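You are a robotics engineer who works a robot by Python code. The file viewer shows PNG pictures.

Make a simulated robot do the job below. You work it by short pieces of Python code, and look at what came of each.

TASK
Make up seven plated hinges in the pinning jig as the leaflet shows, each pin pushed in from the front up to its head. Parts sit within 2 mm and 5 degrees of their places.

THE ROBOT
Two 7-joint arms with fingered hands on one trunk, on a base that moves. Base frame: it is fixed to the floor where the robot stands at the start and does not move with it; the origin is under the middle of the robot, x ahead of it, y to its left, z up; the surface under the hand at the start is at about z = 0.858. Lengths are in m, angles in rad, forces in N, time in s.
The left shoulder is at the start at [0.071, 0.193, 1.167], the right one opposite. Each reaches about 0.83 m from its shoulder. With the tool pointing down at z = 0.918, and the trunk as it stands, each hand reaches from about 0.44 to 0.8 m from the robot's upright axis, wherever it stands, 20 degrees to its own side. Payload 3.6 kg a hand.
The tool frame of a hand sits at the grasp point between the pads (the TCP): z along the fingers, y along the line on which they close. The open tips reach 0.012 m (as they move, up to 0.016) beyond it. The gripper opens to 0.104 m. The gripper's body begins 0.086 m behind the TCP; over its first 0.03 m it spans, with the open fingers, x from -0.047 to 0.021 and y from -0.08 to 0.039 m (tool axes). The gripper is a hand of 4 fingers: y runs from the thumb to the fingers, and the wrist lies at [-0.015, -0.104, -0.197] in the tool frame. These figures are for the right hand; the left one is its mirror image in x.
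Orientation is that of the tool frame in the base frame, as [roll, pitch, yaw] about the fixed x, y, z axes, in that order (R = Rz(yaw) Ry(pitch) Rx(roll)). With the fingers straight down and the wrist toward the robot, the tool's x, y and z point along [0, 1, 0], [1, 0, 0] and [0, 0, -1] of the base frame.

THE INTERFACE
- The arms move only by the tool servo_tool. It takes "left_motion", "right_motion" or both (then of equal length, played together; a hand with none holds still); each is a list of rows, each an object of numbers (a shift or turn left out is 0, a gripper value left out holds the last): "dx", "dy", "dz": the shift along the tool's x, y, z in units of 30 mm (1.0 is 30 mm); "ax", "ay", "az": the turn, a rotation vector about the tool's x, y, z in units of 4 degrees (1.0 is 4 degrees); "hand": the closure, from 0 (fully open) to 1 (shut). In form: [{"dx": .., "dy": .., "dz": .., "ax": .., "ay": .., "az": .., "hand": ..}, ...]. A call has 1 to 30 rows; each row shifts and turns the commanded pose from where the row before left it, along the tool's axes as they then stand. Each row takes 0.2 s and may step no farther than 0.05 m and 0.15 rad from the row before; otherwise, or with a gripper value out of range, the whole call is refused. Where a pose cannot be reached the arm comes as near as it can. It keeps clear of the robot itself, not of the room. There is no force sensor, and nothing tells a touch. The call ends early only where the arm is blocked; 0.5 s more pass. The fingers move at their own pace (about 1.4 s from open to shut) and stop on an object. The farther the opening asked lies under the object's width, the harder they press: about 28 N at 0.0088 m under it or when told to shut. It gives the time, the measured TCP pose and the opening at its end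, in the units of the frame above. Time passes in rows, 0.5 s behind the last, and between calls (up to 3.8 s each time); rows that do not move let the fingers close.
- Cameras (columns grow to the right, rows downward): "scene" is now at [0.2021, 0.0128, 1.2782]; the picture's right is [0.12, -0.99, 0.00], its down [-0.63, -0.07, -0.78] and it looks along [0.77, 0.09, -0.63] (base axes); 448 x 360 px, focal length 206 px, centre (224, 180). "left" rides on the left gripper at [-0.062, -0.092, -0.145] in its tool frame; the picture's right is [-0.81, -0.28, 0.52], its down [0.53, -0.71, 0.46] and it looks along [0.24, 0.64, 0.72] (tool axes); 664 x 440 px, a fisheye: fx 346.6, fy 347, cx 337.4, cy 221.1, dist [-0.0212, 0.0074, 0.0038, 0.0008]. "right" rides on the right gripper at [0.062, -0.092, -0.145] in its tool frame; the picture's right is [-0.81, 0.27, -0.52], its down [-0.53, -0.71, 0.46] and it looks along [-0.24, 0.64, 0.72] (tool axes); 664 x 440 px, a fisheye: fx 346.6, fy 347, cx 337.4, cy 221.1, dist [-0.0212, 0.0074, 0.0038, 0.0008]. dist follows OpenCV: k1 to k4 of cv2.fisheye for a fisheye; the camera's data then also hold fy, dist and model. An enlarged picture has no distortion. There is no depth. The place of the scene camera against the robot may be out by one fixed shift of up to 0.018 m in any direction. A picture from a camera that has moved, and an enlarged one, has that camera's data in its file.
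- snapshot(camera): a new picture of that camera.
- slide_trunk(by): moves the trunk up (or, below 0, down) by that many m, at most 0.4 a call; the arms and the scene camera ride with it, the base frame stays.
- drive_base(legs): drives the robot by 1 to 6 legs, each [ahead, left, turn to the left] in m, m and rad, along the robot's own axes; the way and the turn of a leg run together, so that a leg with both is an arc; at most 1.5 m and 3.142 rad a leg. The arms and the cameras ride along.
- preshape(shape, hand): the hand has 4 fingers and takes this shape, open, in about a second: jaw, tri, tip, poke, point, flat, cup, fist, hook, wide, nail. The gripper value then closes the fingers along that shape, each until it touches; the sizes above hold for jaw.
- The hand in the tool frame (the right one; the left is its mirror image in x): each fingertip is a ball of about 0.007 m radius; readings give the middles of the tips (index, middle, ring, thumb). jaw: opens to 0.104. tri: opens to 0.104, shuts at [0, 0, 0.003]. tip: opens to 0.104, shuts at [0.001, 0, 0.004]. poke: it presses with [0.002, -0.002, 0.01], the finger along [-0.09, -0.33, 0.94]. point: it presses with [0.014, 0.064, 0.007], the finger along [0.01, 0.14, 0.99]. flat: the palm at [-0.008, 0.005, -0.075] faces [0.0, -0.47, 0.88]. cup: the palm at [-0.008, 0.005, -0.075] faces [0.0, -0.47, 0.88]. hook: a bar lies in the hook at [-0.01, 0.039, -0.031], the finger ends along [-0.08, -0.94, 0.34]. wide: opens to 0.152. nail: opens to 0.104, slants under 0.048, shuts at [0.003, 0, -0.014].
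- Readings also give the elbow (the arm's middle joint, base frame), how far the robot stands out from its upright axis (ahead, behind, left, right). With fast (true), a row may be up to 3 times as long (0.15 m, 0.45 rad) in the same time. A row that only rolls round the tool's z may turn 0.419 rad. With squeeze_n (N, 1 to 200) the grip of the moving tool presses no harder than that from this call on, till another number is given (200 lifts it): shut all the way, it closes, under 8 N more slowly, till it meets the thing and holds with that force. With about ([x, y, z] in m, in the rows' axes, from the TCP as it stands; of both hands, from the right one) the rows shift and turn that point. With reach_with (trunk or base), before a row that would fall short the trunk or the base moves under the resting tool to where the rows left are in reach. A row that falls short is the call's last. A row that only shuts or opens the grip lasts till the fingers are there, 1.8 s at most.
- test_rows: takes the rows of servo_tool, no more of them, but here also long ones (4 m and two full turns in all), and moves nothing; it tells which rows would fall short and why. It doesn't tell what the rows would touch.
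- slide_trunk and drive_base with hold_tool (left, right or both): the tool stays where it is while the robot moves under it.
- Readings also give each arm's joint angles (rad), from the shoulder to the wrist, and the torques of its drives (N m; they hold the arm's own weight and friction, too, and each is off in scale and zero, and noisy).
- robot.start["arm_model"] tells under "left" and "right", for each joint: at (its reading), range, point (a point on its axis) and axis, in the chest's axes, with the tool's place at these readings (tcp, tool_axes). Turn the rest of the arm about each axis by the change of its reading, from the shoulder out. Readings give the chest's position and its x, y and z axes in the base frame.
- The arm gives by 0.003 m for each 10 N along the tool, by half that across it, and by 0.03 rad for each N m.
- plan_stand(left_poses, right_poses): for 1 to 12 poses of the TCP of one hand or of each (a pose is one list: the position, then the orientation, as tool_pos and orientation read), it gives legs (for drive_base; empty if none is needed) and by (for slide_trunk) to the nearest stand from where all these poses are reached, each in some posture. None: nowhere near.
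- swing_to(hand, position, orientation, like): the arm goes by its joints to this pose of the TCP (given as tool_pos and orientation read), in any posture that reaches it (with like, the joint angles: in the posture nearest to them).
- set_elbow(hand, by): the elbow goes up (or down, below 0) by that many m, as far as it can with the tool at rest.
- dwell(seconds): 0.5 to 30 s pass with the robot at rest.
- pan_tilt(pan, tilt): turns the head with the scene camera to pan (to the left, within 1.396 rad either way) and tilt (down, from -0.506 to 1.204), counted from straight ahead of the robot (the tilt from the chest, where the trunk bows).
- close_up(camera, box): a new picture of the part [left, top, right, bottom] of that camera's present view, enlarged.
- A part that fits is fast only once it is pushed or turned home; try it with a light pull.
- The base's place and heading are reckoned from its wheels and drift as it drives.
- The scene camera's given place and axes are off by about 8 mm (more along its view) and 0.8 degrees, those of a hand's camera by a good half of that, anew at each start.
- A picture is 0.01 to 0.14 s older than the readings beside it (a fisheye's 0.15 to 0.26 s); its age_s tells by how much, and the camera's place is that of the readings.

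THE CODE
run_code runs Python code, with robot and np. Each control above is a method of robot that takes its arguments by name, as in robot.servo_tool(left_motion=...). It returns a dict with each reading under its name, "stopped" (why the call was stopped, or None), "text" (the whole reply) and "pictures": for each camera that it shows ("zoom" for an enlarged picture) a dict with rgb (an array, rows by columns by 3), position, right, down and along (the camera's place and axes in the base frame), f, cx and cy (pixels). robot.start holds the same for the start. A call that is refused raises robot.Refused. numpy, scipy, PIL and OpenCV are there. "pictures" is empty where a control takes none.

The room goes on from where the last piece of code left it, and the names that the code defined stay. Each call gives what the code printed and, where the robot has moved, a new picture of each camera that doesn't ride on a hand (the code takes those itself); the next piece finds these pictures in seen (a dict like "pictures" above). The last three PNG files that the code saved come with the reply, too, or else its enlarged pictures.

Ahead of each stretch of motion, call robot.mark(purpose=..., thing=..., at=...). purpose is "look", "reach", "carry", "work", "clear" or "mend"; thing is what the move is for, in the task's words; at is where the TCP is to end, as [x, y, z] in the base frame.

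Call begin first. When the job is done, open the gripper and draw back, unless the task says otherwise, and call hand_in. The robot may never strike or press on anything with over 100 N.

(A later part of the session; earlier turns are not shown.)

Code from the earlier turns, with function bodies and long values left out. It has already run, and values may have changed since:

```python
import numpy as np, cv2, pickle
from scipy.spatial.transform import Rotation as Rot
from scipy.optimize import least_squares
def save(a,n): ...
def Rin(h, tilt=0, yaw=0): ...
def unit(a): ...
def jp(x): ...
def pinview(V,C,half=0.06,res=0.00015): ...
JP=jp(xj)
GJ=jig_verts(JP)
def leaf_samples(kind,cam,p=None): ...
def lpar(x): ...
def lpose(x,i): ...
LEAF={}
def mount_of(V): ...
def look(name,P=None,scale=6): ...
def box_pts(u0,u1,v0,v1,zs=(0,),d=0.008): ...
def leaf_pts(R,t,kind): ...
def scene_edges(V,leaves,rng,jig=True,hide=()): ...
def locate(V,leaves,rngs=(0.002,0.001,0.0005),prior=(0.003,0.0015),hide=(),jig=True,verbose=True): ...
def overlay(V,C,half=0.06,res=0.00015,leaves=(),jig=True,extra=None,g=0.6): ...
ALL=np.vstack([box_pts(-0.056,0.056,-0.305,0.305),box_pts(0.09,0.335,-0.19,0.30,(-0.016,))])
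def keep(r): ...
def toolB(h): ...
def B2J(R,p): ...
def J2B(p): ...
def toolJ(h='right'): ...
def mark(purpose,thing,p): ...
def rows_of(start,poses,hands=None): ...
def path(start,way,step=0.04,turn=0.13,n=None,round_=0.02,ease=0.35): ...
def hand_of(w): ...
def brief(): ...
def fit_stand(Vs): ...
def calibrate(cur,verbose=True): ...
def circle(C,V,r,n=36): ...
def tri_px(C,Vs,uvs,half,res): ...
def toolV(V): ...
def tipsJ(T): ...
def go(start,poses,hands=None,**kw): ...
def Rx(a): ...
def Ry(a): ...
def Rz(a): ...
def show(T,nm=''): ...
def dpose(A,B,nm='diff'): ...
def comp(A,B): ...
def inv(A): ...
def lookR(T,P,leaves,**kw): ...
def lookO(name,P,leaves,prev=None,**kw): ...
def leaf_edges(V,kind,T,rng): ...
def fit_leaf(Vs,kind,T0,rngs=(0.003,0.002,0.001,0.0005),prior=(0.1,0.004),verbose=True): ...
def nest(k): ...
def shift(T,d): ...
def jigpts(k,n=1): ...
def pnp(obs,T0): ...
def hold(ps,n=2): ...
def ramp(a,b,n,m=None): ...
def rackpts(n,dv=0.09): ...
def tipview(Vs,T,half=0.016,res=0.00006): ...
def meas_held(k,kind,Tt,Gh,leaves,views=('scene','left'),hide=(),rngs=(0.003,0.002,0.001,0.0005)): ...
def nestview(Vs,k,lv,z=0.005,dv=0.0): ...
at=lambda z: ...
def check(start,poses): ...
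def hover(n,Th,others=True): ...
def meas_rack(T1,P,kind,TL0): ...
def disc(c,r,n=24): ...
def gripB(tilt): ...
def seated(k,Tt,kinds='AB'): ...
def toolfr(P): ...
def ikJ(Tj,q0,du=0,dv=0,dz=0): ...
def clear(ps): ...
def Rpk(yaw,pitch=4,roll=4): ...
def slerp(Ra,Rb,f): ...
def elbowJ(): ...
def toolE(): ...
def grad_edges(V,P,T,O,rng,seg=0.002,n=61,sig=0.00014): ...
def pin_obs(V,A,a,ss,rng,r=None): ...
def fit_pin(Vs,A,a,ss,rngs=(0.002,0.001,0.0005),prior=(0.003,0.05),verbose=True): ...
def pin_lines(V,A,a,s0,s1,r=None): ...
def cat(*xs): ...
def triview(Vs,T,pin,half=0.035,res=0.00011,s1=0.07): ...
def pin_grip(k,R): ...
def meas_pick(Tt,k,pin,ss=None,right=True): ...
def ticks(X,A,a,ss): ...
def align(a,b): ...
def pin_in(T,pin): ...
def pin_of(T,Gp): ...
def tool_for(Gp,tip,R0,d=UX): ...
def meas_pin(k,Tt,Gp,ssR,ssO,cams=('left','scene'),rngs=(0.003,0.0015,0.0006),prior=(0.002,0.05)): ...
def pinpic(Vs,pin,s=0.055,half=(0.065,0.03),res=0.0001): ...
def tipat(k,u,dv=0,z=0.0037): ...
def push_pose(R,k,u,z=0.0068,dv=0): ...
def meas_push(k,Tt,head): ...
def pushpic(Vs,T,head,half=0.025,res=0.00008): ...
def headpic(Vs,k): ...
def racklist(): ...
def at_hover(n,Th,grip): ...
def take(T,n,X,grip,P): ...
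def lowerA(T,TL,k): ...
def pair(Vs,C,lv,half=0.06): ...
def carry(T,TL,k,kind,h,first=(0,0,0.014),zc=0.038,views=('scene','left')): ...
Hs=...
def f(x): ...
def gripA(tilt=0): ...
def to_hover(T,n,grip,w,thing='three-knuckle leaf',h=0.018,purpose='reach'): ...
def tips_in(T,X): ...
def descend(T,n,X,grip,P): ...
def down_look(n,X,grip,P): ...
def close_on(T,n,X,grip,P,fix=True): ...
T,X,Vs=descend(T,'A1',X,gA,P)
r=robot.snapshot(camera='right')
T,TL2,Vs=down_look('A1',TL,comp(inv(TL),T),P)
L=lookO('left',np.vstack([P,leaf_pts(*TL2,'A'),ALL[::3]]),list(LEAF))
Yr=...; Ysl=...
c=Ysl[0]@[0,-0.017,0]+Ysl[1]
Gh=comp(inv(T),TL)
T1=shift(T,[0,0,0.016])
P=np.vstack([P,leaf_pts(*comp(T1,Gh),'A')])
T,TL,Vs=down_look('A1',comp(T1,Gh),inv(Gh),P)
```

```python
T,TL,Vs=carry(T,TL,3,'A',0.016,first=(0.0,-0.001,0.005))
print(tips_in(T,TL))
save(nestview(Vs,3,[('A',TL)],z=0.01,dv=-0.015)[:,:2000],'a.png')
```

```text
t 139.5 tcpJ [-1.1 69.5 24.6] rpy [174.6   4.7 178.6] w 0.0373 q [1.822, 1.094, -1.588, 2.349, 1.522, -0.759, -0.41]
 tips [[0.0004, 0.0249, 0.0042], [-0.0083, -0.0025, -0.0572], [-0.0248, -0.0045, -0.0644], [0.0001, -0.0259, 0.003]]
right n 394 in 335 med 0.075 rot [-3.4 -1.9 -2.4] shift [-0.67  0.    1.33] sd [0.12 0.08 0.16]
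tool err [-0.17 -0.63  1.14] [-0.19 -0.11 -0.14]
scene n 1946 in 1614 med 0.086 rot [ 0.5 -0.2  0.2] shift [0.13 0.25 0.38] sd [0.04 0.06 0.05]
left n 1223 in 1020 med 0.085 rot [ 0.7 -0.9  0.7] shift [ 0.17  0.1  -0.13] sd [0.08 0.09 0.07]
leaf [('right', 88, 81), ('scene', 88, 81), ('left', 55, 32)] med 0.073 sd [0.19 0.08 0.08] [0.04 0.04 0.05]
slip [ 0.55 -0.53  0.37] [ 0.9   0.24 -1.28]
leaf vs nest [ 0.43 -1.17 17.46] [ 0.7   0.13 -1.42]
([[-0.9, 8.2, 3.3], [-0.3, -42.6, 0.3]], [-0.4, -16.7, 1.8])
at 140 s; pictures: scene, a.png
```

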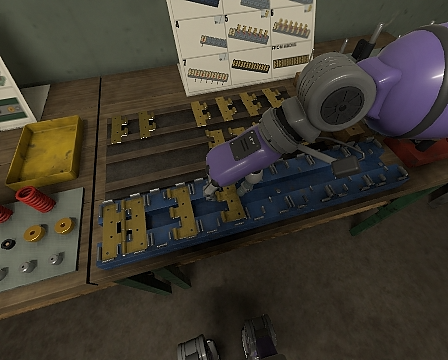

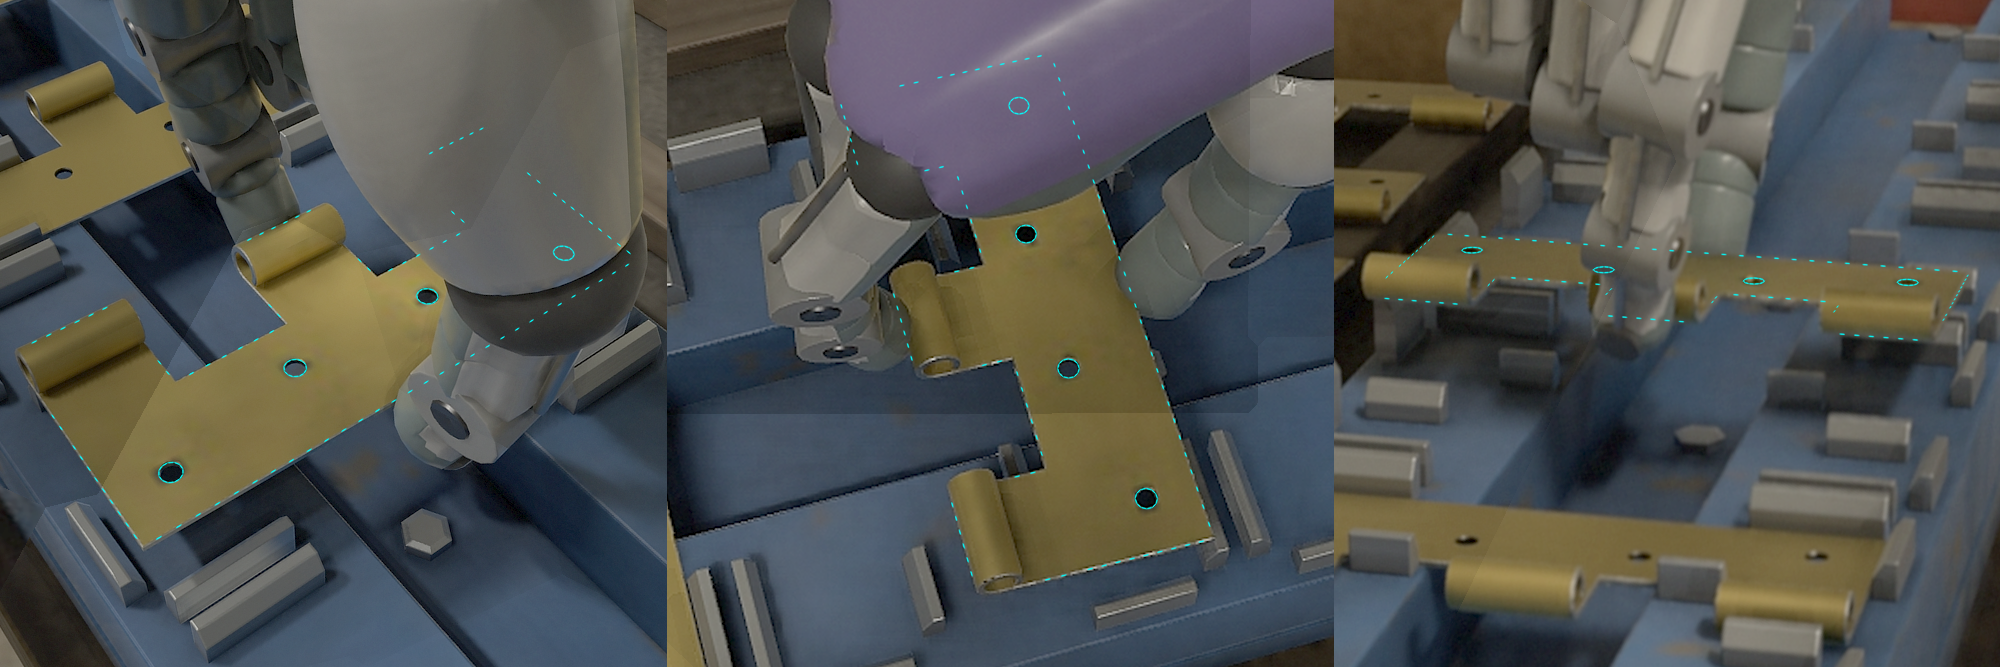

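```python
src='''
def lowerA(T,TL,k):
    Gh=comp(inv(T),TL); at=lambda z:comp(shift(nest(k),[0,0,z]),inv(Gh)); Tt=at(0.0)
    go(T,hold([at(0.014),at(0.0105),at(0.006),at(0.002),Tt],3)); brief()
    return meas_held(k,'A',Tt,Gh,list(LEAF),views=('scene',))
def release(T,k,kind,w):
    mark('clear',('three' if kind=='A' else 'two')+'-knuckle leaf in nest %d'%k,T[1]+[0,0,0.03])
    go(T,[T],[hand_of(w)],squeeze_n=200); brief()
    lv=[n for n in LEAF if not n.endswith('#%d'%k)]; v=nest(k)[1][1]
    P=np.vstack([jigpts(k,1),box_pts(0.09,0.2,v-0.2,v-0.05,(-0.016,))])
    S=[lookO(c,np.vstack([P,ALL[::3]]),lv) for c in('scene','left')]
    V=lookR(T,P,lv,scale=4.5); Vs=[V]+S
    for c in ('A' if kind=='A' else 'AB'):
        LEAF['%s#%d'%(c,k)]=X=fit_leaf(Vs,c,nest(k),(0.002,0.001,0.0005)); dpose(X,nest(k),c+' in nest')
    return toolV(V),Vs
'''
open('/workdir/runs/start0/lib23.py','w').write(src); exec(src)
T,TL,Vs=lowerA(T,TL,3)
d=TL[1]-nest(3)[1]; a=np.degrees(Rot.from_matrix(TL[0]).as_rotvec())
if abs(d[2])<0.0012 and np.abs(d[:2]).max()<0.001 and np.abs(a).max()<1.5:
    T,Vs=release(T,3,'A',0.047); TL=LEAF['A#3']
save(nestview(Vs,3,[('A',TL)],z=0.0,dv=-0.015)[:,:2000],'a.png')
```

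```text
t 141.2 tcpJ [ 0.  70.3  7. ] rpy [175.4   4.8 180. ] w 0.0373 q [1.819, 1.068, -1.642, 2.321, 1.494, -0.735, -0.435]
 tips [[0.0004, 0.0249, 0.0042], [-0.0083, -0.0025, -0.0572], [-0.0248, -0.0045, -0.0644], [0.0001, -0.0259, 0.003]]
right n 572 in 525 med 0.056 rot [-1.2  1.1 -2.3] shift [ 0.13  0.72 -0.32] sd [0.05 0.08 0.1 ]
tool err [ 0.22  0.39 -0.52] [-0.07  0.06 -0.13]
scene n 1994 in 1643 med 0.084 rot [ 0.5 -0.2  0.2] shift [0.17 0.27 0.39] sd [0.04 0.06 0.05]
leaf [('right', 81, 72), ('scene', 77, 76)] med 0.050 sd [0.29 0.15 0.08] [0.05 0.04 0.08]
slip [ 0.05 -0.1   0.39] [ 0.62 -0.02  0.  ]
leaf vs nest [ 0.3   0.29 -0.16] [ 0.55  0.05 -0.13]
t 142.7 tcpJ [ 0.  70.3  7. ] rpy [175.4   4.8 180. ] w 0.0465 q [1.819, 1.068, -1.642, 2.321, 1.494, -0.735, -0.435]
 tips [[0.0002, 0.0314, 0.0038], [-0.0079, -0.0047, -0.0488], [-0.0256, -0.0071, -0.0559], [-0.0004, -0.0319, 0.0027]]
scene n 1992 in 1638 med 0.083 rot [ 0.5 -0.1  0.2] shift [0.22 0.2  0.39] sd [0.04 0.06 0.05]
left n 1182 in 912 med 0.110 rot [ 1.  -1.5  0.7] shift [ 0.14 -0.07 -0.19] sd [0.08 0.09 0.08]
right n 580 in 526 med 0.053 rot [-0.  -0.  -0.1] shift [ 0.08 -0.02 -0.01] sd [0.05 0.08 0.1 ]
leaf [('right', 84, 78), ('scene', 82, 81), ('left', 23, 14)] med 0.057 sd [0.22 0.12 0.08] [0.04 0.04 0.06]
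A in nest [ 0.3   0.1  -0.23] [ 0.29 -0.03  0.01]
at 143 s; pictures: scene, a.png
```

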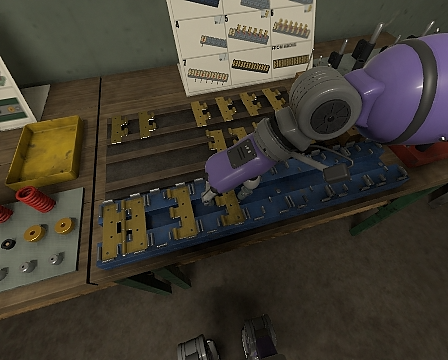

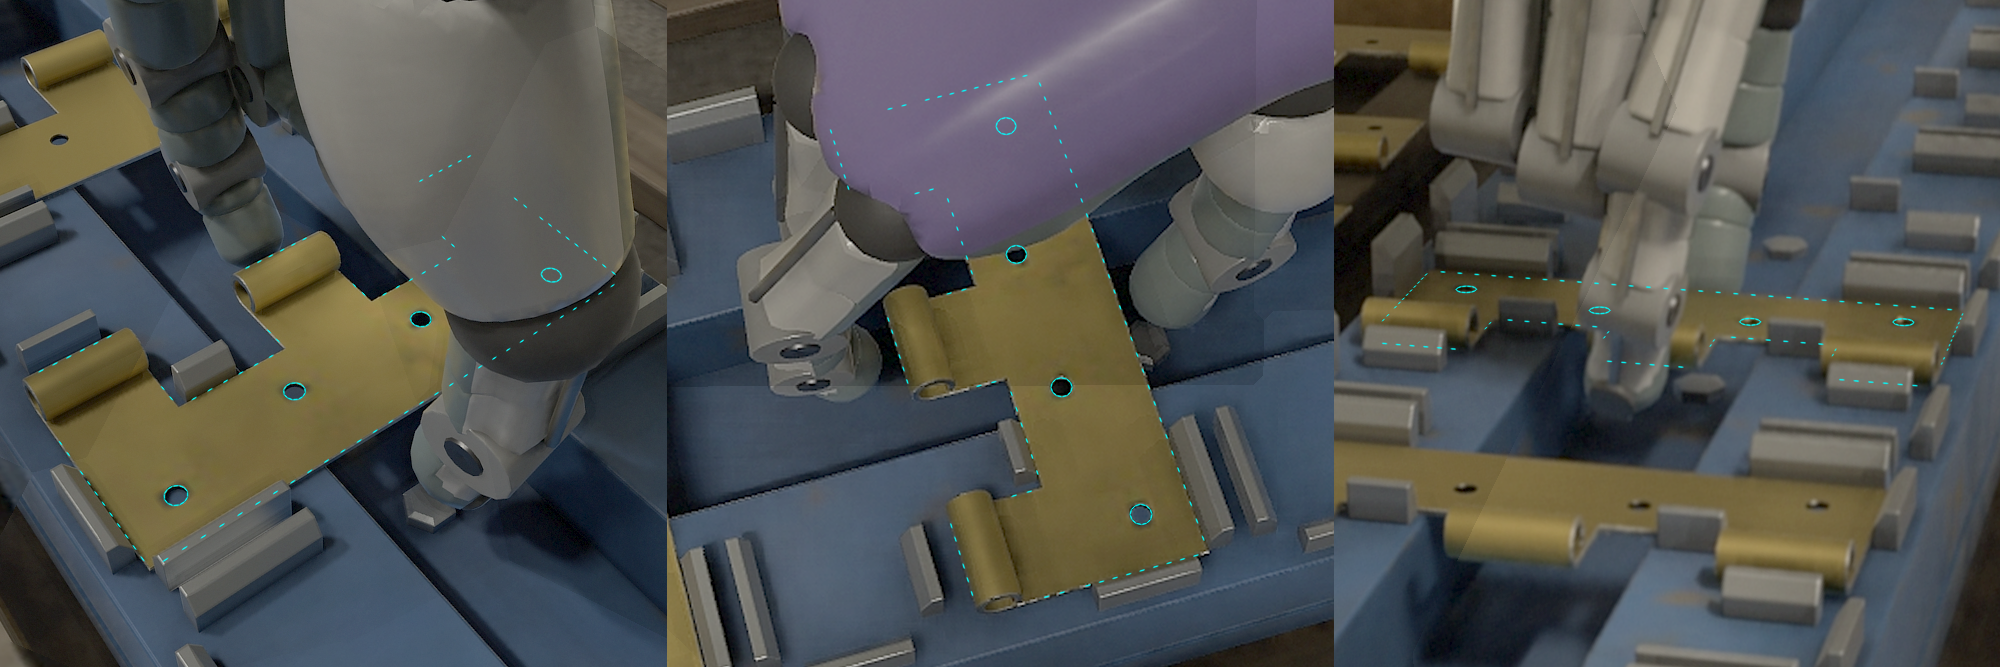

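```python
for n in ('A4','A5','A6','A7'): show(LEAF[n],n)
src='''
def close_on(T,n,X,grip,P):
    Tg=comp(X,grip); e=X[0].T@(T[1]-Tg[1]); fix=abs(e[0])>0.0005 or e[2]>0.0004 or e[2]<-0.0007
    if fix:
        Tg=(T[0],T[1]-X[0]@(e*[0.8,0.5,0.8])); print('corrected by',(-e*1000).round(2))
        go(T,[Tg]*5,[None,1.0,None,None,None],squeeze_n=5)
    else:
        Tg=T; go(T,[Tg]*4,[1.0,None,None,None],squeeze_n=5)
    brief()
    out=down_look(n,X,comp(inv(X),Tg),P); LEAF.pop(n,None)
    return out
def at_hover(n,Th,grip):
    u,v=LEAF[n][1][:2]; lv=[m for m in LEAF if m!=n]
    P=np.vstack([rackpts(n,0.11),box_pts(0.09,0.2,v-0.13,v+0.03,(-0.016,)) if u>0.2 else box_pts(-0.04,0.056,v-0.1,v+0.16),box_pts(0.23,0.335,v-0.06,v+0.2,(-0.016,)),box_pts(-0.01,0.01,-0.04,0.04,(-0.01,0.01))+Th[1]])
    S=lookO('scene',np.vstack([P,ALL[::3]]),lv); V=lookR(Th,P,list(LEAF),scale=4.5)
    X=fit_leaf([V,S],n[0],LEAF[n],(0.002,0.001,0.0005)); dpose(X,LEAF[n],'leaf vs model')
    T=toolV(V); dpose(T,Th,'tool err'); dpose(T,toolE(),'vs reading')
    print('tips, pinch in leaf',tips_in(T,X))
    return T,X,[V,S],P
'''
open('/workdir/runs/start0/lib24.py','w').write(src); exec(src)
gA=gripA(0)
Th=to_hover(T,'A5',gA,0.0455)
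T,X,Vs,P=at_hover('A5',Th,gA)
save(pair(Vs,X[1]+[0,-0.017,0],[('A',X)]),'a.png')
```

```text
A4 [154.83  64.12 -16.25] [ 0.    0.   -3.63]
A5 [145.51   4.24 -16.25] [ 0.    0.   -0.02]
A6 [148.1  -63.24 -16.25] [0.   0.   2.03]
A7 [ 147.14 -147.43  -16.25] [0.   0.   0.83]
t 145.4 tcpJ [145.2 -12.4   9.5] rpy [ 174.1    0.3 -180. ] w 0.0451 q [1.799, 0.948, -1.478, 1.618, 2.077, -1.044, -1.131]
 tips [[0.0002, 0.0292, 0.0042], [-0.008, -0.0041, -0.0469], [-0.0256, -0.0071, -0.0559], [-0.0001, -0.031, 0.0028]]
scene n 2242 in 1902 med 0.079 rot [ 0.6 -0.2  0.2] shift [0.2  0.21 0.39] sd [0.04 0.05 0.05]
right n 908 in 793 med 0.066 rot [-0.1 -3.   3.5] shift [-0.49  0.54 -0.06] sd [0.06 0.04 0.05]
leaf [('right', 91, 90), ('scene', 130, 125)] med 0.059 sd [0.2  0.07 0.06] [0.05 0.03 0.05]
leaf vs model [0.   0.04 0.05] [0.15 0.01 0.01]
tool err [-0.44  0.75  0.12] [-0.   -0.17  0.2 ]
vs reading [-0.19 -0.3  -0.82] [0.03 0.08 0.14]
tips, pinch in leaf ([[-0.7, 13.1, 21.8], [-0.2, -47.0, 17.2]], [-0.4, -16.0, 19.4])
at 145 s; pictures: scene, a.png
```

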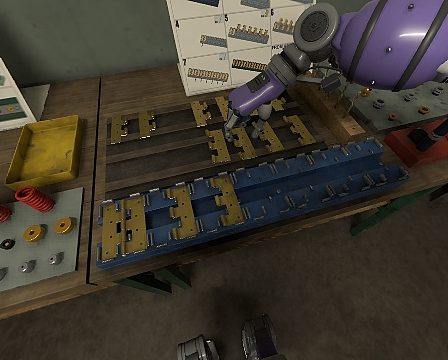

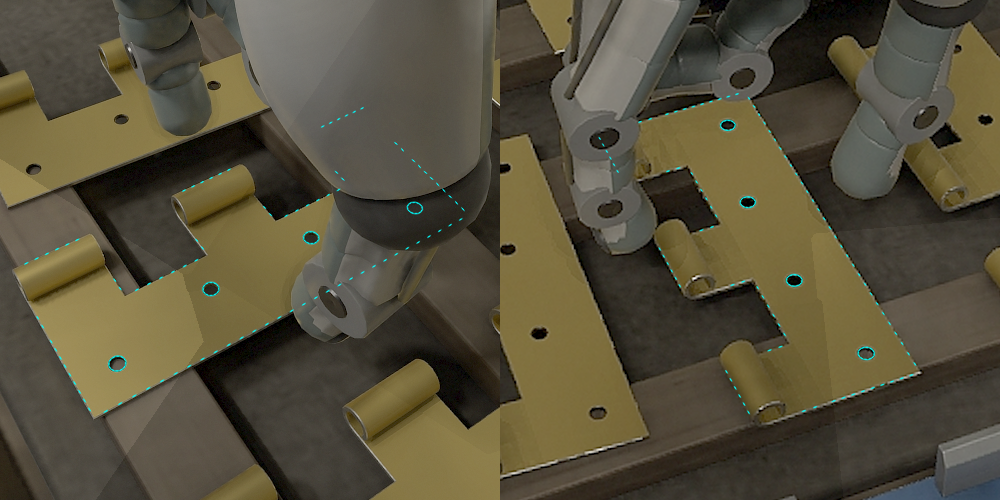

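```python
T,X,Vs=descend(T,'A5',X,gA,P)
e=X[0].T@(T[1]-comp(X,gA)[1])
if np.abs(e).max()<0.0015:
    T,TL,Vs=close_on(T,'A5',X,gA,P)
save(pair(Vs,X[1]+[0,-0.017,0],[('A',TL)]),'a.png'); save(tipview(Vs,T),'b.png')
```

```text
scene n 2196 in 1852 med 0.081 rot [ 0.6 -0.2  0.2] shift [0.21 0.26 0.34] sd [0.04 0.05 0.05]
right n 808 in 711 med 0.073 rot [-1.9 -3.8  3. ] shift [0.43 0.44 0.7 ] sd [0.06 0.03 0.04]
tool err [0.65 0.36 0.75] [-0.11 -0.22  0.17]
vs reading [0.74 0.03 1.16] [0.07 0.04 0.12]
leaf [('right', 96, 91), ('scene', 104, 98)] med 0.061 sd [0.19 0.1  0.07] [0.05 0.03 0.06]
leaf moved [-0.01 -0.   -0.01] [-0.03  0.06  0.01]
tips, pinch in leaf ([[0.4, 12.7, 4.5], [0.9, -47.4, -0.2]], [0.7, -16.4, 2.0])
corrected by [-0.65 -0.37 -0.75]
t 148.4 tcpJ [145.8 -14.3  -8.7] rpy [ 174.2    0.3 -179.7] w 0.0348 q [1.763, 0.939, -1.478, 1.597, 2.066, -1.026, -1.159]
 tips [[-0.0001, 0.0252, 0.0046], [-0.009, -0.0041, -0.054], [-0.0248, -0.0069, -0.0619], [-0.001, -0.0263, 0.0038]]
scene n 2218 in 1868 med 0.081 rot [ 0.5 -0.2  0.2] shift [0.14 0.3  0.3 ] sd [0.04 0.05 0.05]
right n 800 in 704 med 0.070 rot [-3.2 -0.2 -0.5] shift [-0.42 -0.75  0.56] sd [0.06 0.03 0.05]
tool err [-0.35 -1.22  0.24] [-0.18 -0.01 -0.03]
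vs reading [-0.51 -0.13 -0.4 ] [ 0.    0.03 -0.14]
leaf [('right', 88, 85), ('scene', 101, 94)] med 0.064 sd [0.21 0.1  0.07] [0.05 0.04 0.06]
leaf moved [-0.92 -1.9   0.02] [ 0.04 -0.03  0.6 ]
tips, pinch in leaf ([[0.8, 9.2, 3.2], [1.3, -42.1, -1.0]], [0.5, -16.0, 1.6])
at 148 s; pictures: scene, a.png, b.png
```

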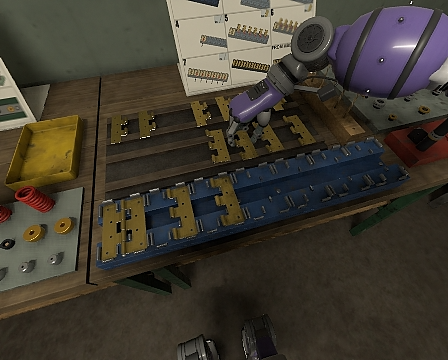

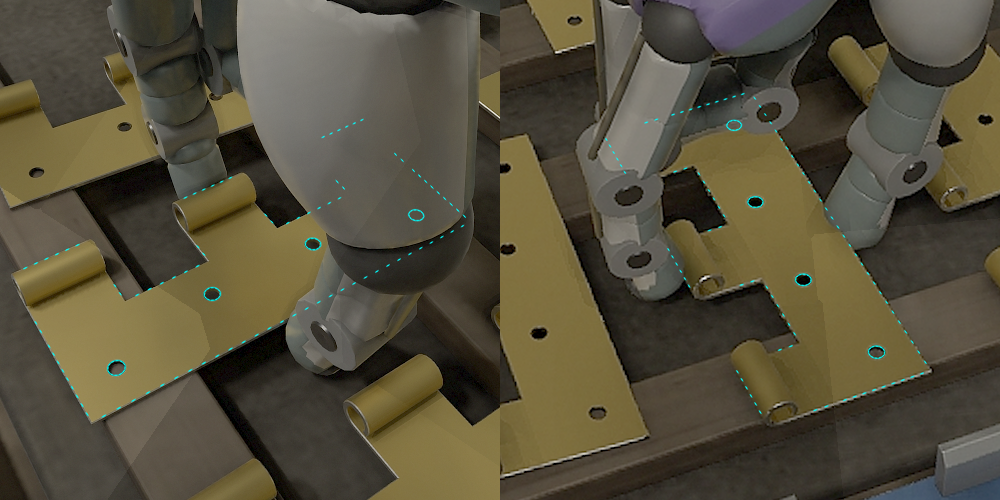

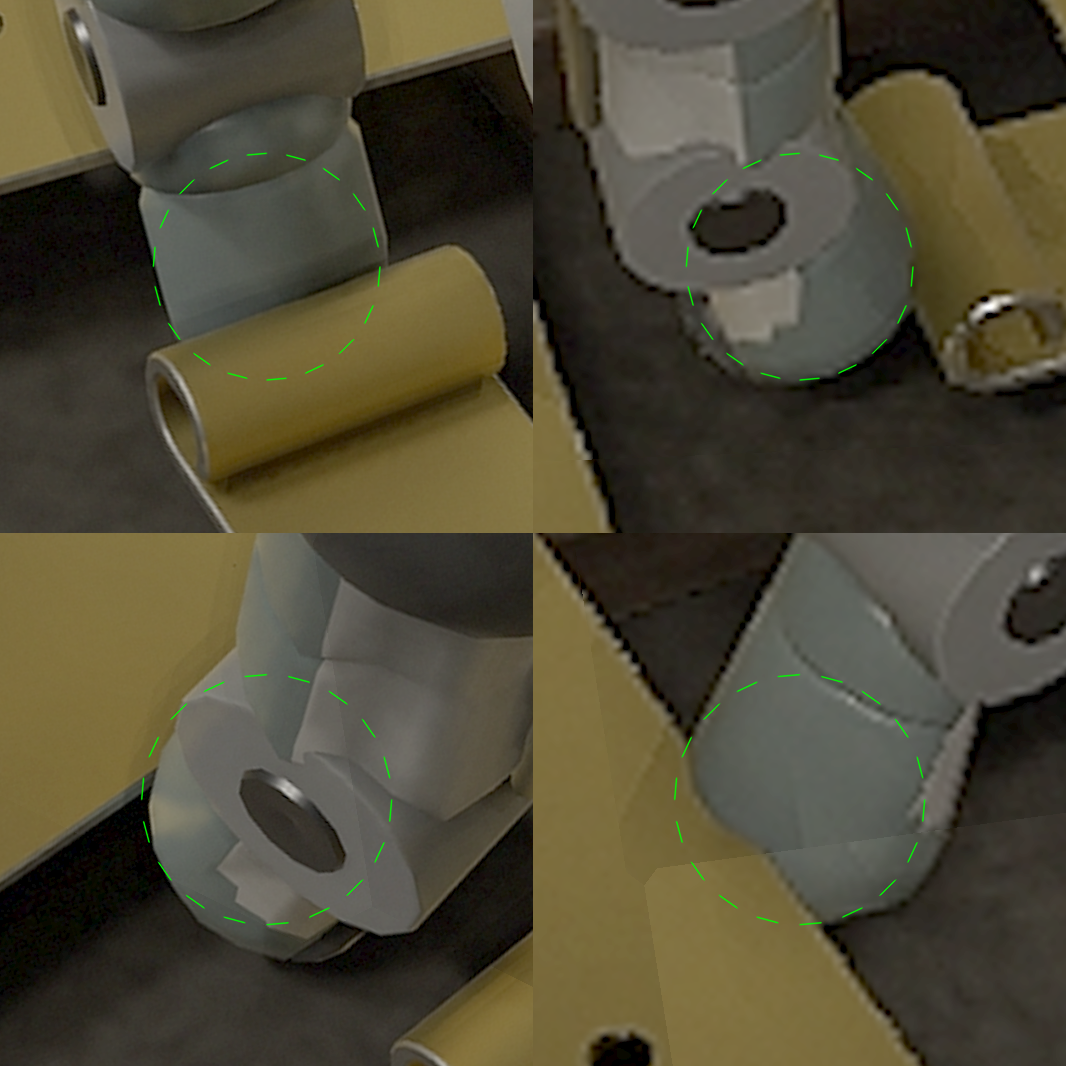

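```python
T,TL,Vs=carry(T,TL,4,'A',0.016)
print(tips_in(T,TL))
save(nestview(Vs,4,[('A',TL)],z=0.01,dv=-0.015)[:,:2000],'a.png')
```

```text
t 151.3 tcpJ [ -0.6 -15.7  22.2] rpy [174.1  -0.1 179.2] w 0.0358 q [1.78, 1.325, -1.527, 2.238, 1.93, -0.873, -0.878]
 tips [[-0.0001, 0.0252, 0.0046], [-0.008, -0.0022, -0.057], [-0.0246, -0.0054, -0.0635], [0.0002, -0.0276, 0.0025]]
right n 298 in 267 med 0.064 rot [ 5.8  5.9 -2. ] shift [ 0.48 -0.07  0.13] sd [0.13 0.09 0.22]
tool err [-0.13  0.6   0.33] [ 0.33  0.34 -0.12]
scene n 2198 in 1896 med 0.077 rot [ 0.6 -0.3  0.2] shift [0.19 0.28 0.38] sd [0.04 0.05 0.05]
left n 1163 in 969 med 0.084 rot [ 0.7 -1.   0.4] shift [ 0.52  0.09 -0.33] sd [0.07 0.08 0.07]
leaf [('right', 88, 84), ('scene', 93, 82), ('left', 42, 30)] med 0.070 sd [0.17 0.08 0.07] [0.04 0.03 0.05]
slip [-0.17  0.09 -0.04] [ 0.42 -1.47 -0.38]
leaf vs nest [-0.29  0.72 16.38] [ 0.76 -1.13 -0.49]
([[1.0, 9.1, 3.1], [0.6, -43.6, 0.5]], [0.9, -16.0, 1.8])
at 151 s; pictures: scene, a.png
```

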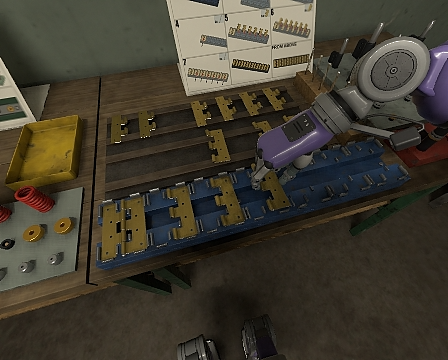

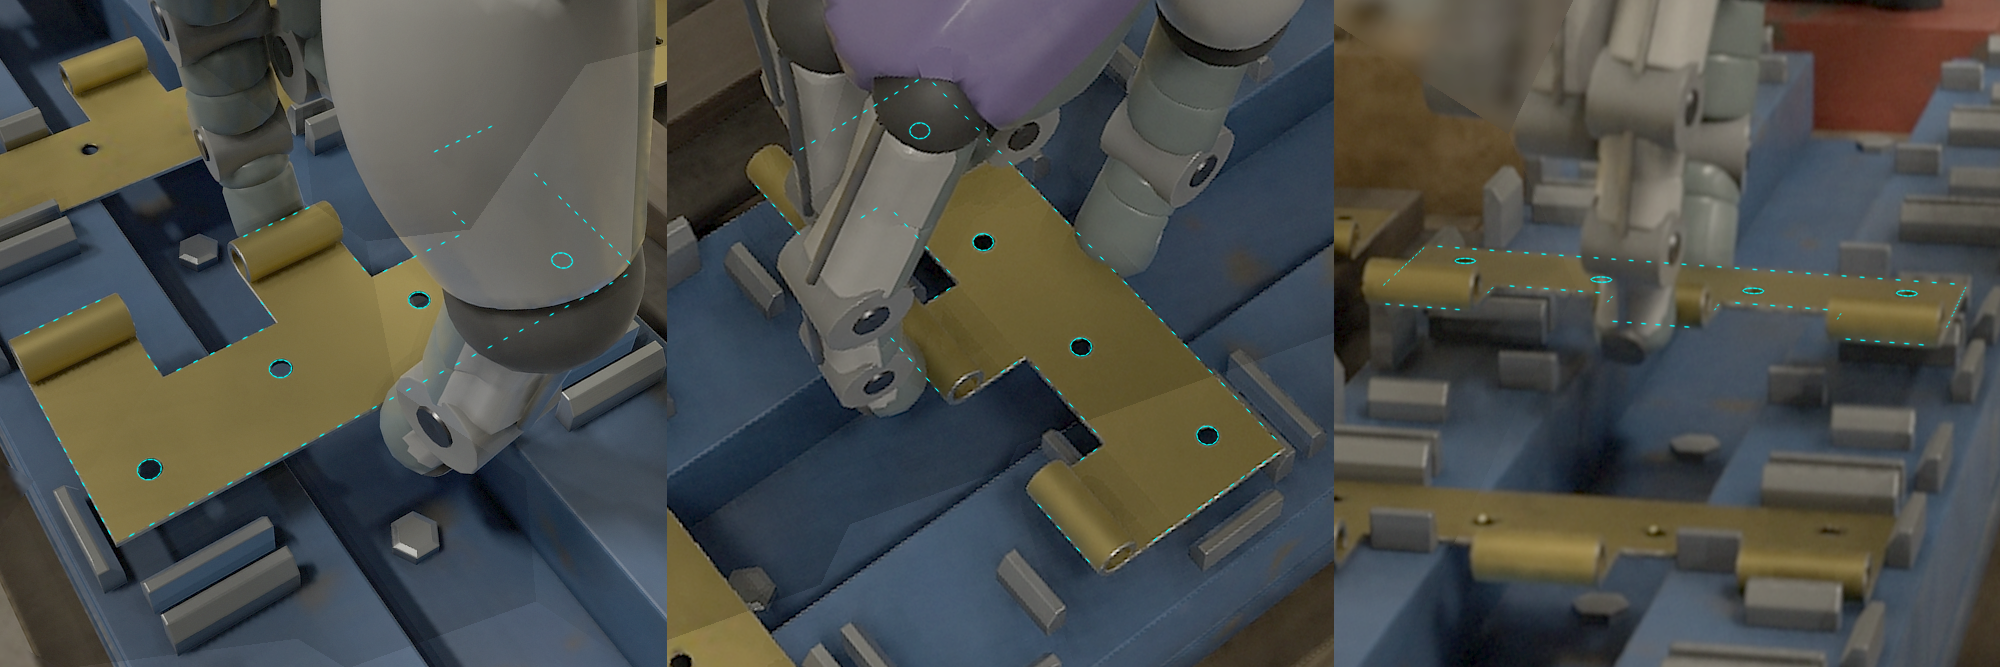

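```python
src='''
def gripA(tilt=0):
    R=Rx(6.2)@Rin('right',tilt); return R,np.array([-0.0002,-0.0168,0.0009])-R@[0,0,0.0037]
def setA(T,TL,k):
    T,TL,Vs=lowerA(T,TL,k)
    d=TL[1]-nest(k)[1]; a=np.degrees(Rot.from_matrix(TL[0]).as_rotvec())
    ok=abs(d[2])<0.0014 and np.abs(d[:2]).max()<0.001 and np.abs(a).max()<1.6
    if ok:
        T,Vs=release(T,k,'A',0.047); TL=LEAF['A#%d'%k]
        ok=abs(TL[1][2])<0.0006 and np.abs(np.degrees(Rot.from_matrix(TL[0]).as_rotvec())).max()<0.8
    save(nestview(Vs,k,[('A',TL)],z=0.0,dv=-0.015)[:,:2000],'a.png')
    return T,TL,Vs,ok
'''
open('/workdir/runs/start0/lib25.py','w').write(src); exec(src)
T,TL,Vs,ok=setA(T,TL,4)
if ok:
    gA=gripA(0)
    Th=to_hover(T,'A4',gA,0.047)
    T,X,Vs,P=at_hover('A4',Th,gA)
    save(pair(Vs,X[1]+[0,-0.017,0],[('A',X)]),'b.png')
```

```text
t 153.4 tcpJ [  2.  -16.    7.5] rpy [174.9  -0.8 179.7] w 0.0202 q [1.752, 1.297, -1.541, 2.208, 1.906, -0.867, -0.89]
 tips [[0.0009, 0.0135, 0.0029], [-0.008, -0.0022, -0.057], [-0.0246, -0.0054, -0.0635], [-0.0004, -0.0132, 0.0012]]
right n 389 in 360 med 0.062 rot [-2.2 -5.4 -4.8] shift [-0.78  0.95 -0.27] sd [0.09 0.08 0.12]
tool err [ 0.47  0.33 -0.16] [-0.13 -0.31 -0.28]
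scene n 2226 in 1906 med 0.076 rot [ 0.5 -0.3  0.2] shift [0.13 0.28 0.34] sd [0.04 0.05 0.05]
leaf [('right', 19, 16), ('scene', 8, 5)] med 0.067 sd [0.65 0.27 0.17] [0.17 0.12 0.25]
slip [ 0.   -1.12  2.01] [3.48 2.81 1.44]
leaf vs nest [ 0.58 -0.8   1.82] [3.35 2.51 1.16]
at 153 s; pictures: scene, a.png
```

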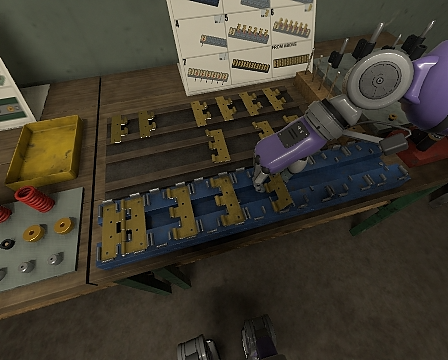

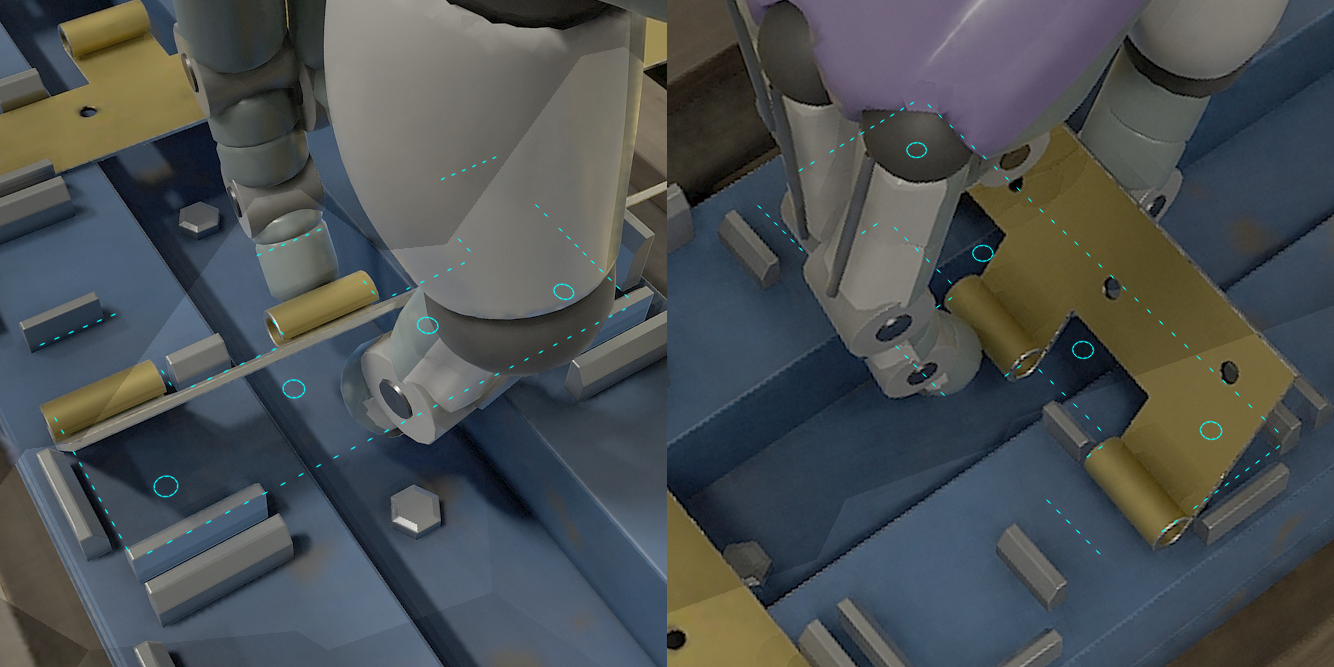

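```python
lv=list(LEAF); P=np.vstack([jigpts(4,1),box_pts(-0.06,0.06,-0.05,0.02,(0.015,0.035))])
V=lookR(T,P,lv,scale=4.5); T=toolV(V)
Vs=[V]+[lookO(c,np.vstack([P,ALL[::3]]),lv) for c in('scene','left')]
C=np.array([0,-0.02,0.012])
save(np.hstack([overlay(V,C,0.065,0.00013,jig=False) for V in Vs[:2]]),'a.png'); save(overlay(Vs[2],C,(0.07,0.045),0.00009,jig=False),'b.png')
print(JP); show(T,'T'); print((tipsJ(T)*1000).round(1))
g=GJ[36:48]*1000
for x in g: print(x.min(0).round(1),x.max(0).round(1))
```

```text
right n 262 in 237 med 0.065 rot [ 0.1 -0.7  0. ] shift [-0.09  0.05 -0.11] sd [0.23 0.08 0.2 ]
scene n 2242 in 1915 med 0.076 rot [ 0.5 -0.3  0.2] shift [0.14 0.29 0.34] sd [0.04 0.05 0.05]
left n 1171 in 992 med 0.084 rot [ 0.7 -1.   0.5] shift [ 0.26  0.07 -0.16] sd [0.08 0.08 0.07]
{'pitch': np.float64(87.19997445720016), 'vb': np.float64(37.58601667452054), 'vi': np.float64(12.97654563779854), 'th': np.float64(4.038005249853438), 'h': np.float64(7.4415466729054875), 'h0': np.float64(4.295219375900342), 'ch': np.float64(2.203314895989343), 'b0': np.float64(28.10170440311131), 'b1': np.float64(50.11620984568947), 'i0': np.float64(34.16827800550203), 'i1': np.float64(47.982981129261205), 'a0': np.float64(19.58891252908993), 'a1': np.float64(29.434341564851767), 'ue': np.float64(51.327285152890475), 's0': np.float64(16.15647857159321), 's1': np.float64(34.02668193883376), 'fth': np.float64(4.038005249853438), 'fh': np.float64(6.881954923466931), 'fh0': np.float64(2.897039590571017), 'bth': 4.1, 'bh': 13.2, 'bh0': 10.2, 'bch': 2.05}
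T [  1.41 -15.97   5.25] [174.97  -0.86 179.62]
[[  0.6  -2.3   3.6]
 [ 10.2 -23.2  61.7]
 [ 26.9 -27.1  67.7]
 [  1.7 -29.    2.9]]
[28.1 37.6  0. ] [50.1 41.6  7.4]
[ 28.1 -41.6   0. ] [ 50.1 -37.6   7.4]
[34.2  8.9  0. ] [48.  13.   7.4]
[ 19.6 -13.    0. ] [29.4 -8.9  7.4]
[-55.4  16.2   0. ] [-51.3  34.    6.9]
[51.3 16.2  0. ] [55.4 34.  13.2]
[-50.1  37.6   0. ] [-28.1  41.6   7.4]
[-50.1 -41.6   0. ] [-28.1 -37.6   7.4]
[-48.    8.9   0. ] [-34.2  13.    7.4]
[-29.4 -13.    0. ] [-19.6  -8.9   7.4]
[-55.4 -34.    0. ] [-51.3 -16.2   6.9]
[ 51.3 -34.    0. ] [ 55.4 -16.2  13.2]
at 153 s; pictures: a.png, b.png
```

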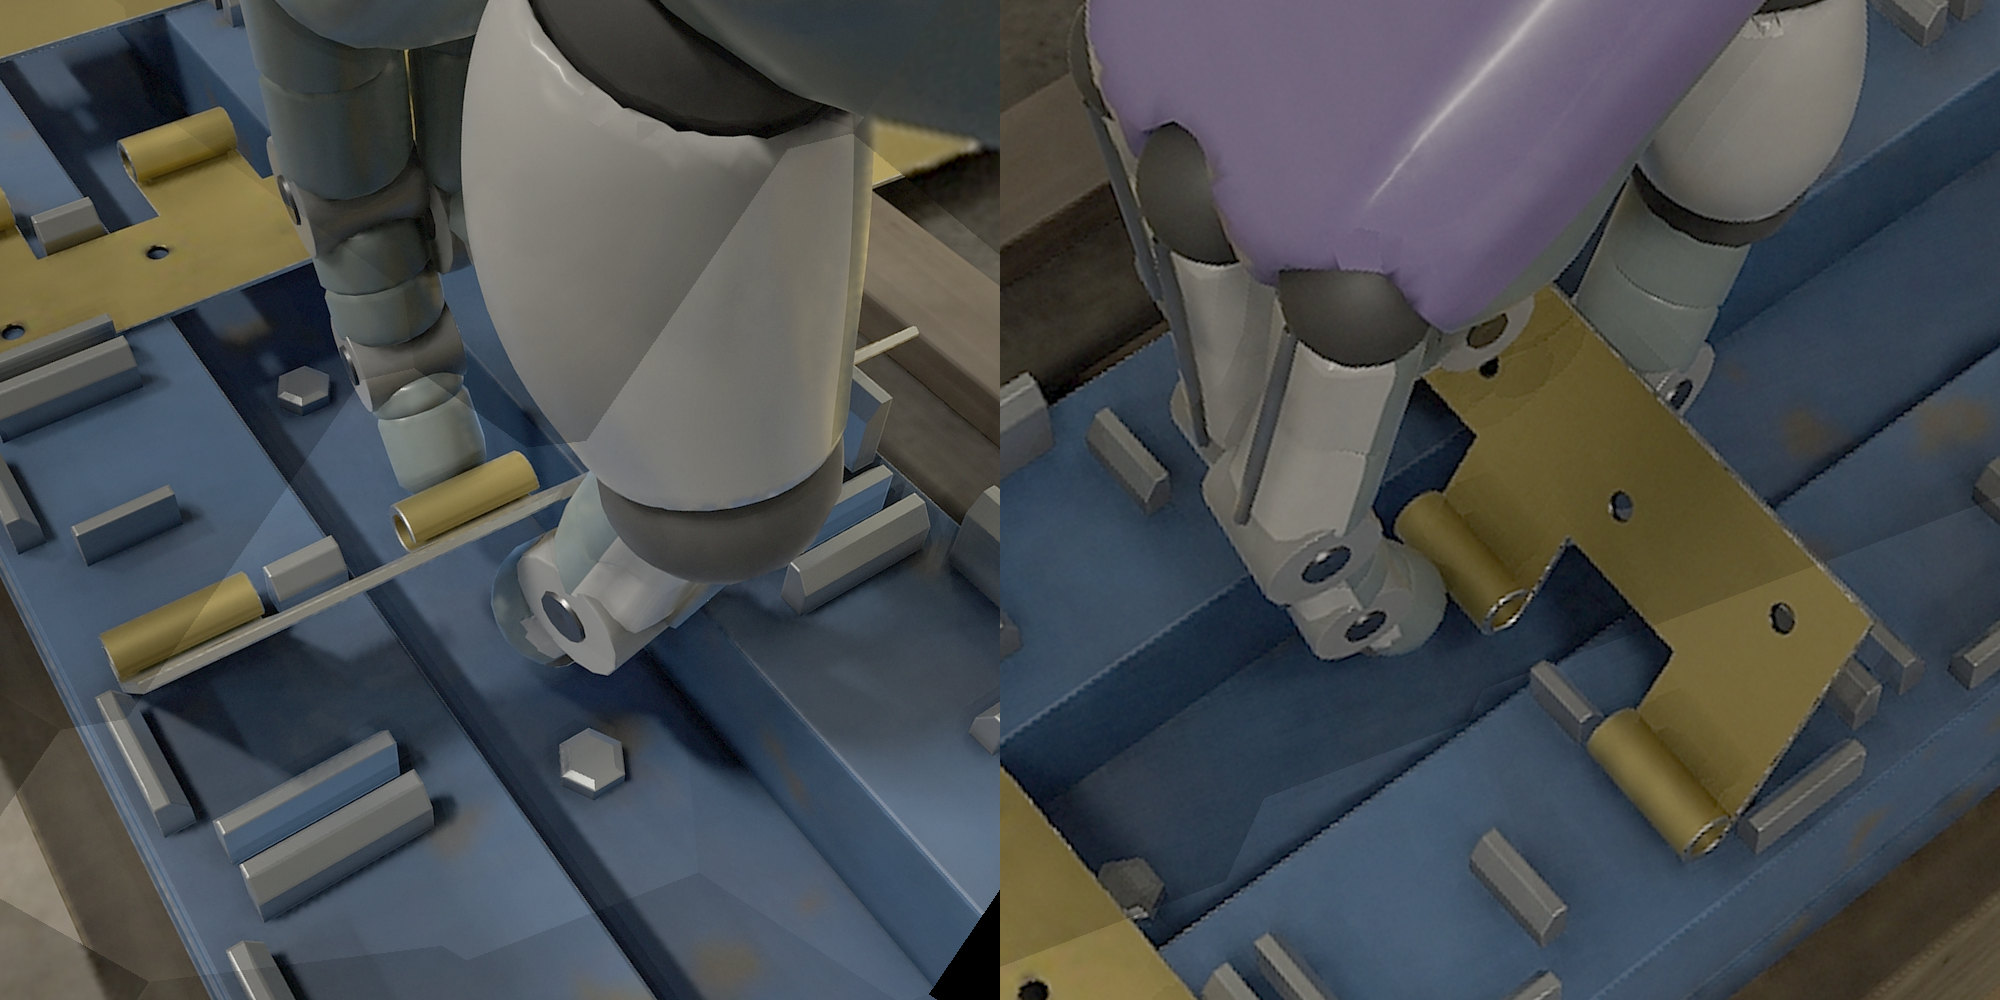

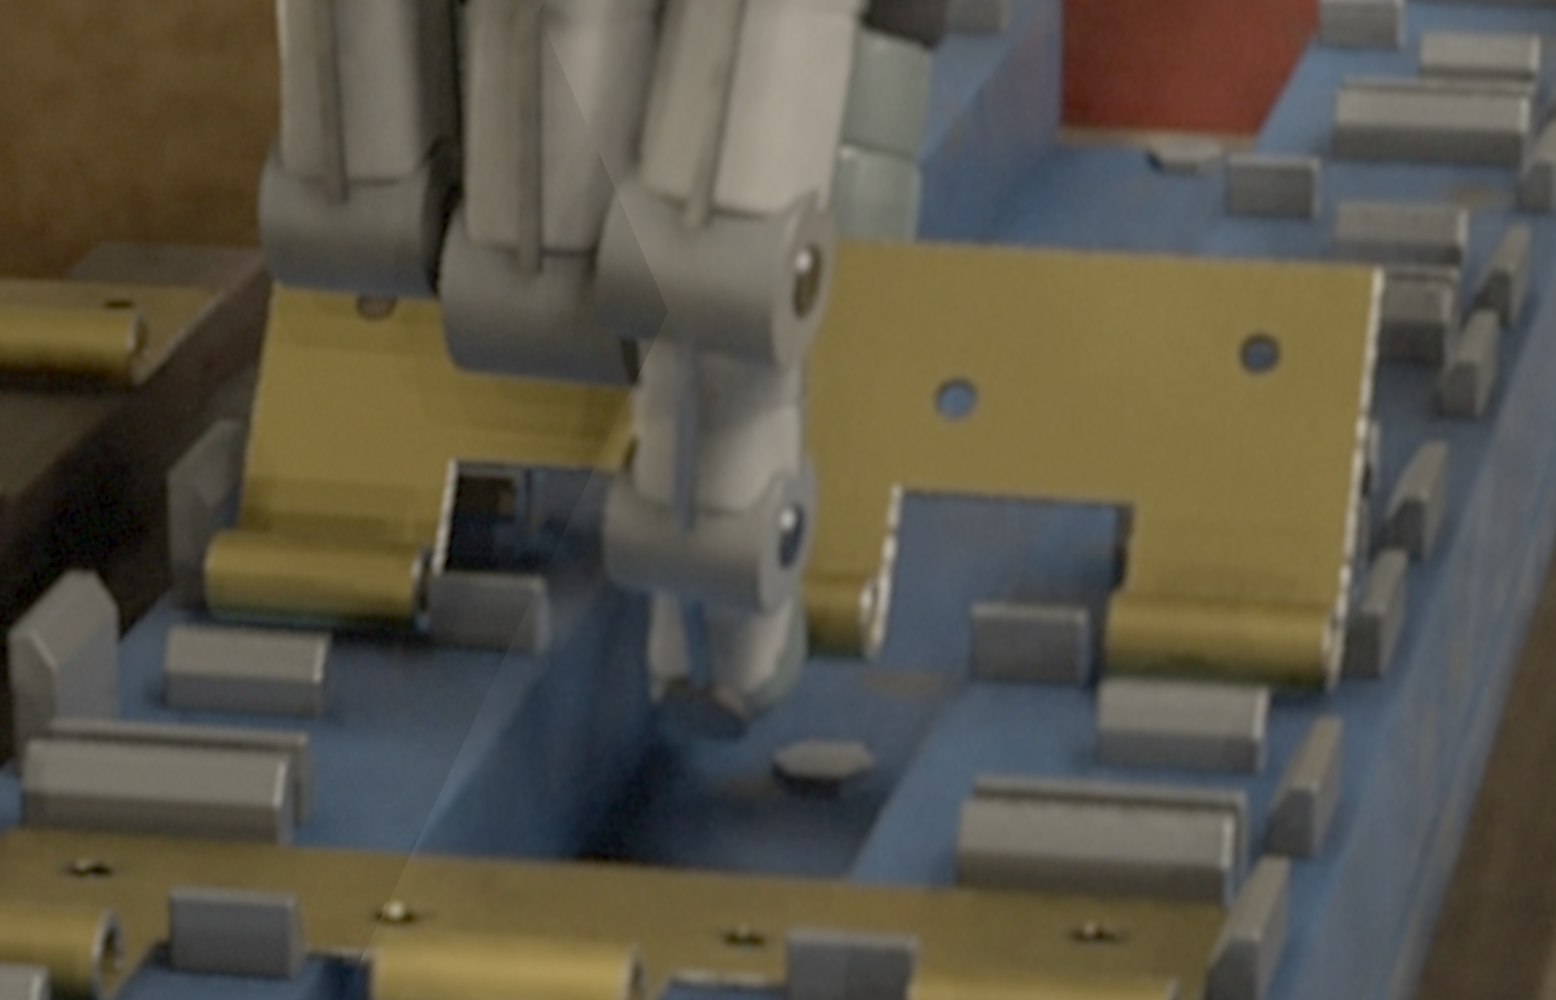

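```python
def rolled(th,vk,u=0,k=4):
    R=Rx(-th); return R,nest(k)[1]+np.array([u,vk,0.00383])-R@[0,0,0.00383]
hsS=np.array([[1781-1000,619],[1621-1000,507],[1489-1000,366]]); hsL=np.array([[1259,353],[956,398]])
pS=pinview(Vs[1],C,0.065,0.00013); pL=pinview(Vs[2],C,(0.07,0.045),0.00009)
rays=[(Vs[1].t,unit(pS.at(h)[0]-Vs[1].t),Hs[i]) for i,h in enumerate(hsS)]+[(Vs[2].t,unit(pL.at(h)[0]-Vs[2].t),Hs[i]) for i,h in enumerate(hsL)]
def f(x):
    R,t=rolled(*x); return np.concatenate([np.cross(R@h+t-o,d) for o,d,h in rays])*1000
s=least_squares(f,[55,-0.012,0],x_scale=[1,1e-3,1e-3]); print(s.x,s.fun.round(1))
TL=fit_leaf(Vs[1:],'A',rolled(*s.x),(0.002,0.001,0.0005)); show(TL); print('knuckle',(TL[0]@[0,0,0.00383]+TL[1])*1000,'edge',(TL[0]@[0,-0.0373,0]+TL[1])*1000)
save(np.hstack([overlay(V,C,0.06,0.00018,leaves=[('A',TL)],jig=False,extra=cat(*[circle(c,V,r) for c,r in zip(tipsJ(T)[[0,3]],(0.0068,0.0075))])) for V in Vs])[:,:2000],'a.png')
```

```text
[53.5758 -0.0121 -0.0009] [ 1.1 -0.1  0.5 -0.1 -0.1  0.  -0.9  0.2 -0.6  0.2  0.   0.1 -0.   0.  -0. ]
leaf [('scene', 83, 78), ('left', 81, 67)] med 0.059 sd [0.28 0.11 0.11] [0.04 0.07 0.07]
 [ -0.28 -16.61   1.02] [-55.63  -0.07  -2.24]
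knuckle [ -0.1615 -13.4539   3.1819] edge [ -1.1395 -37.6509  31.809 ]
at 153 s; pictures: a.png
```

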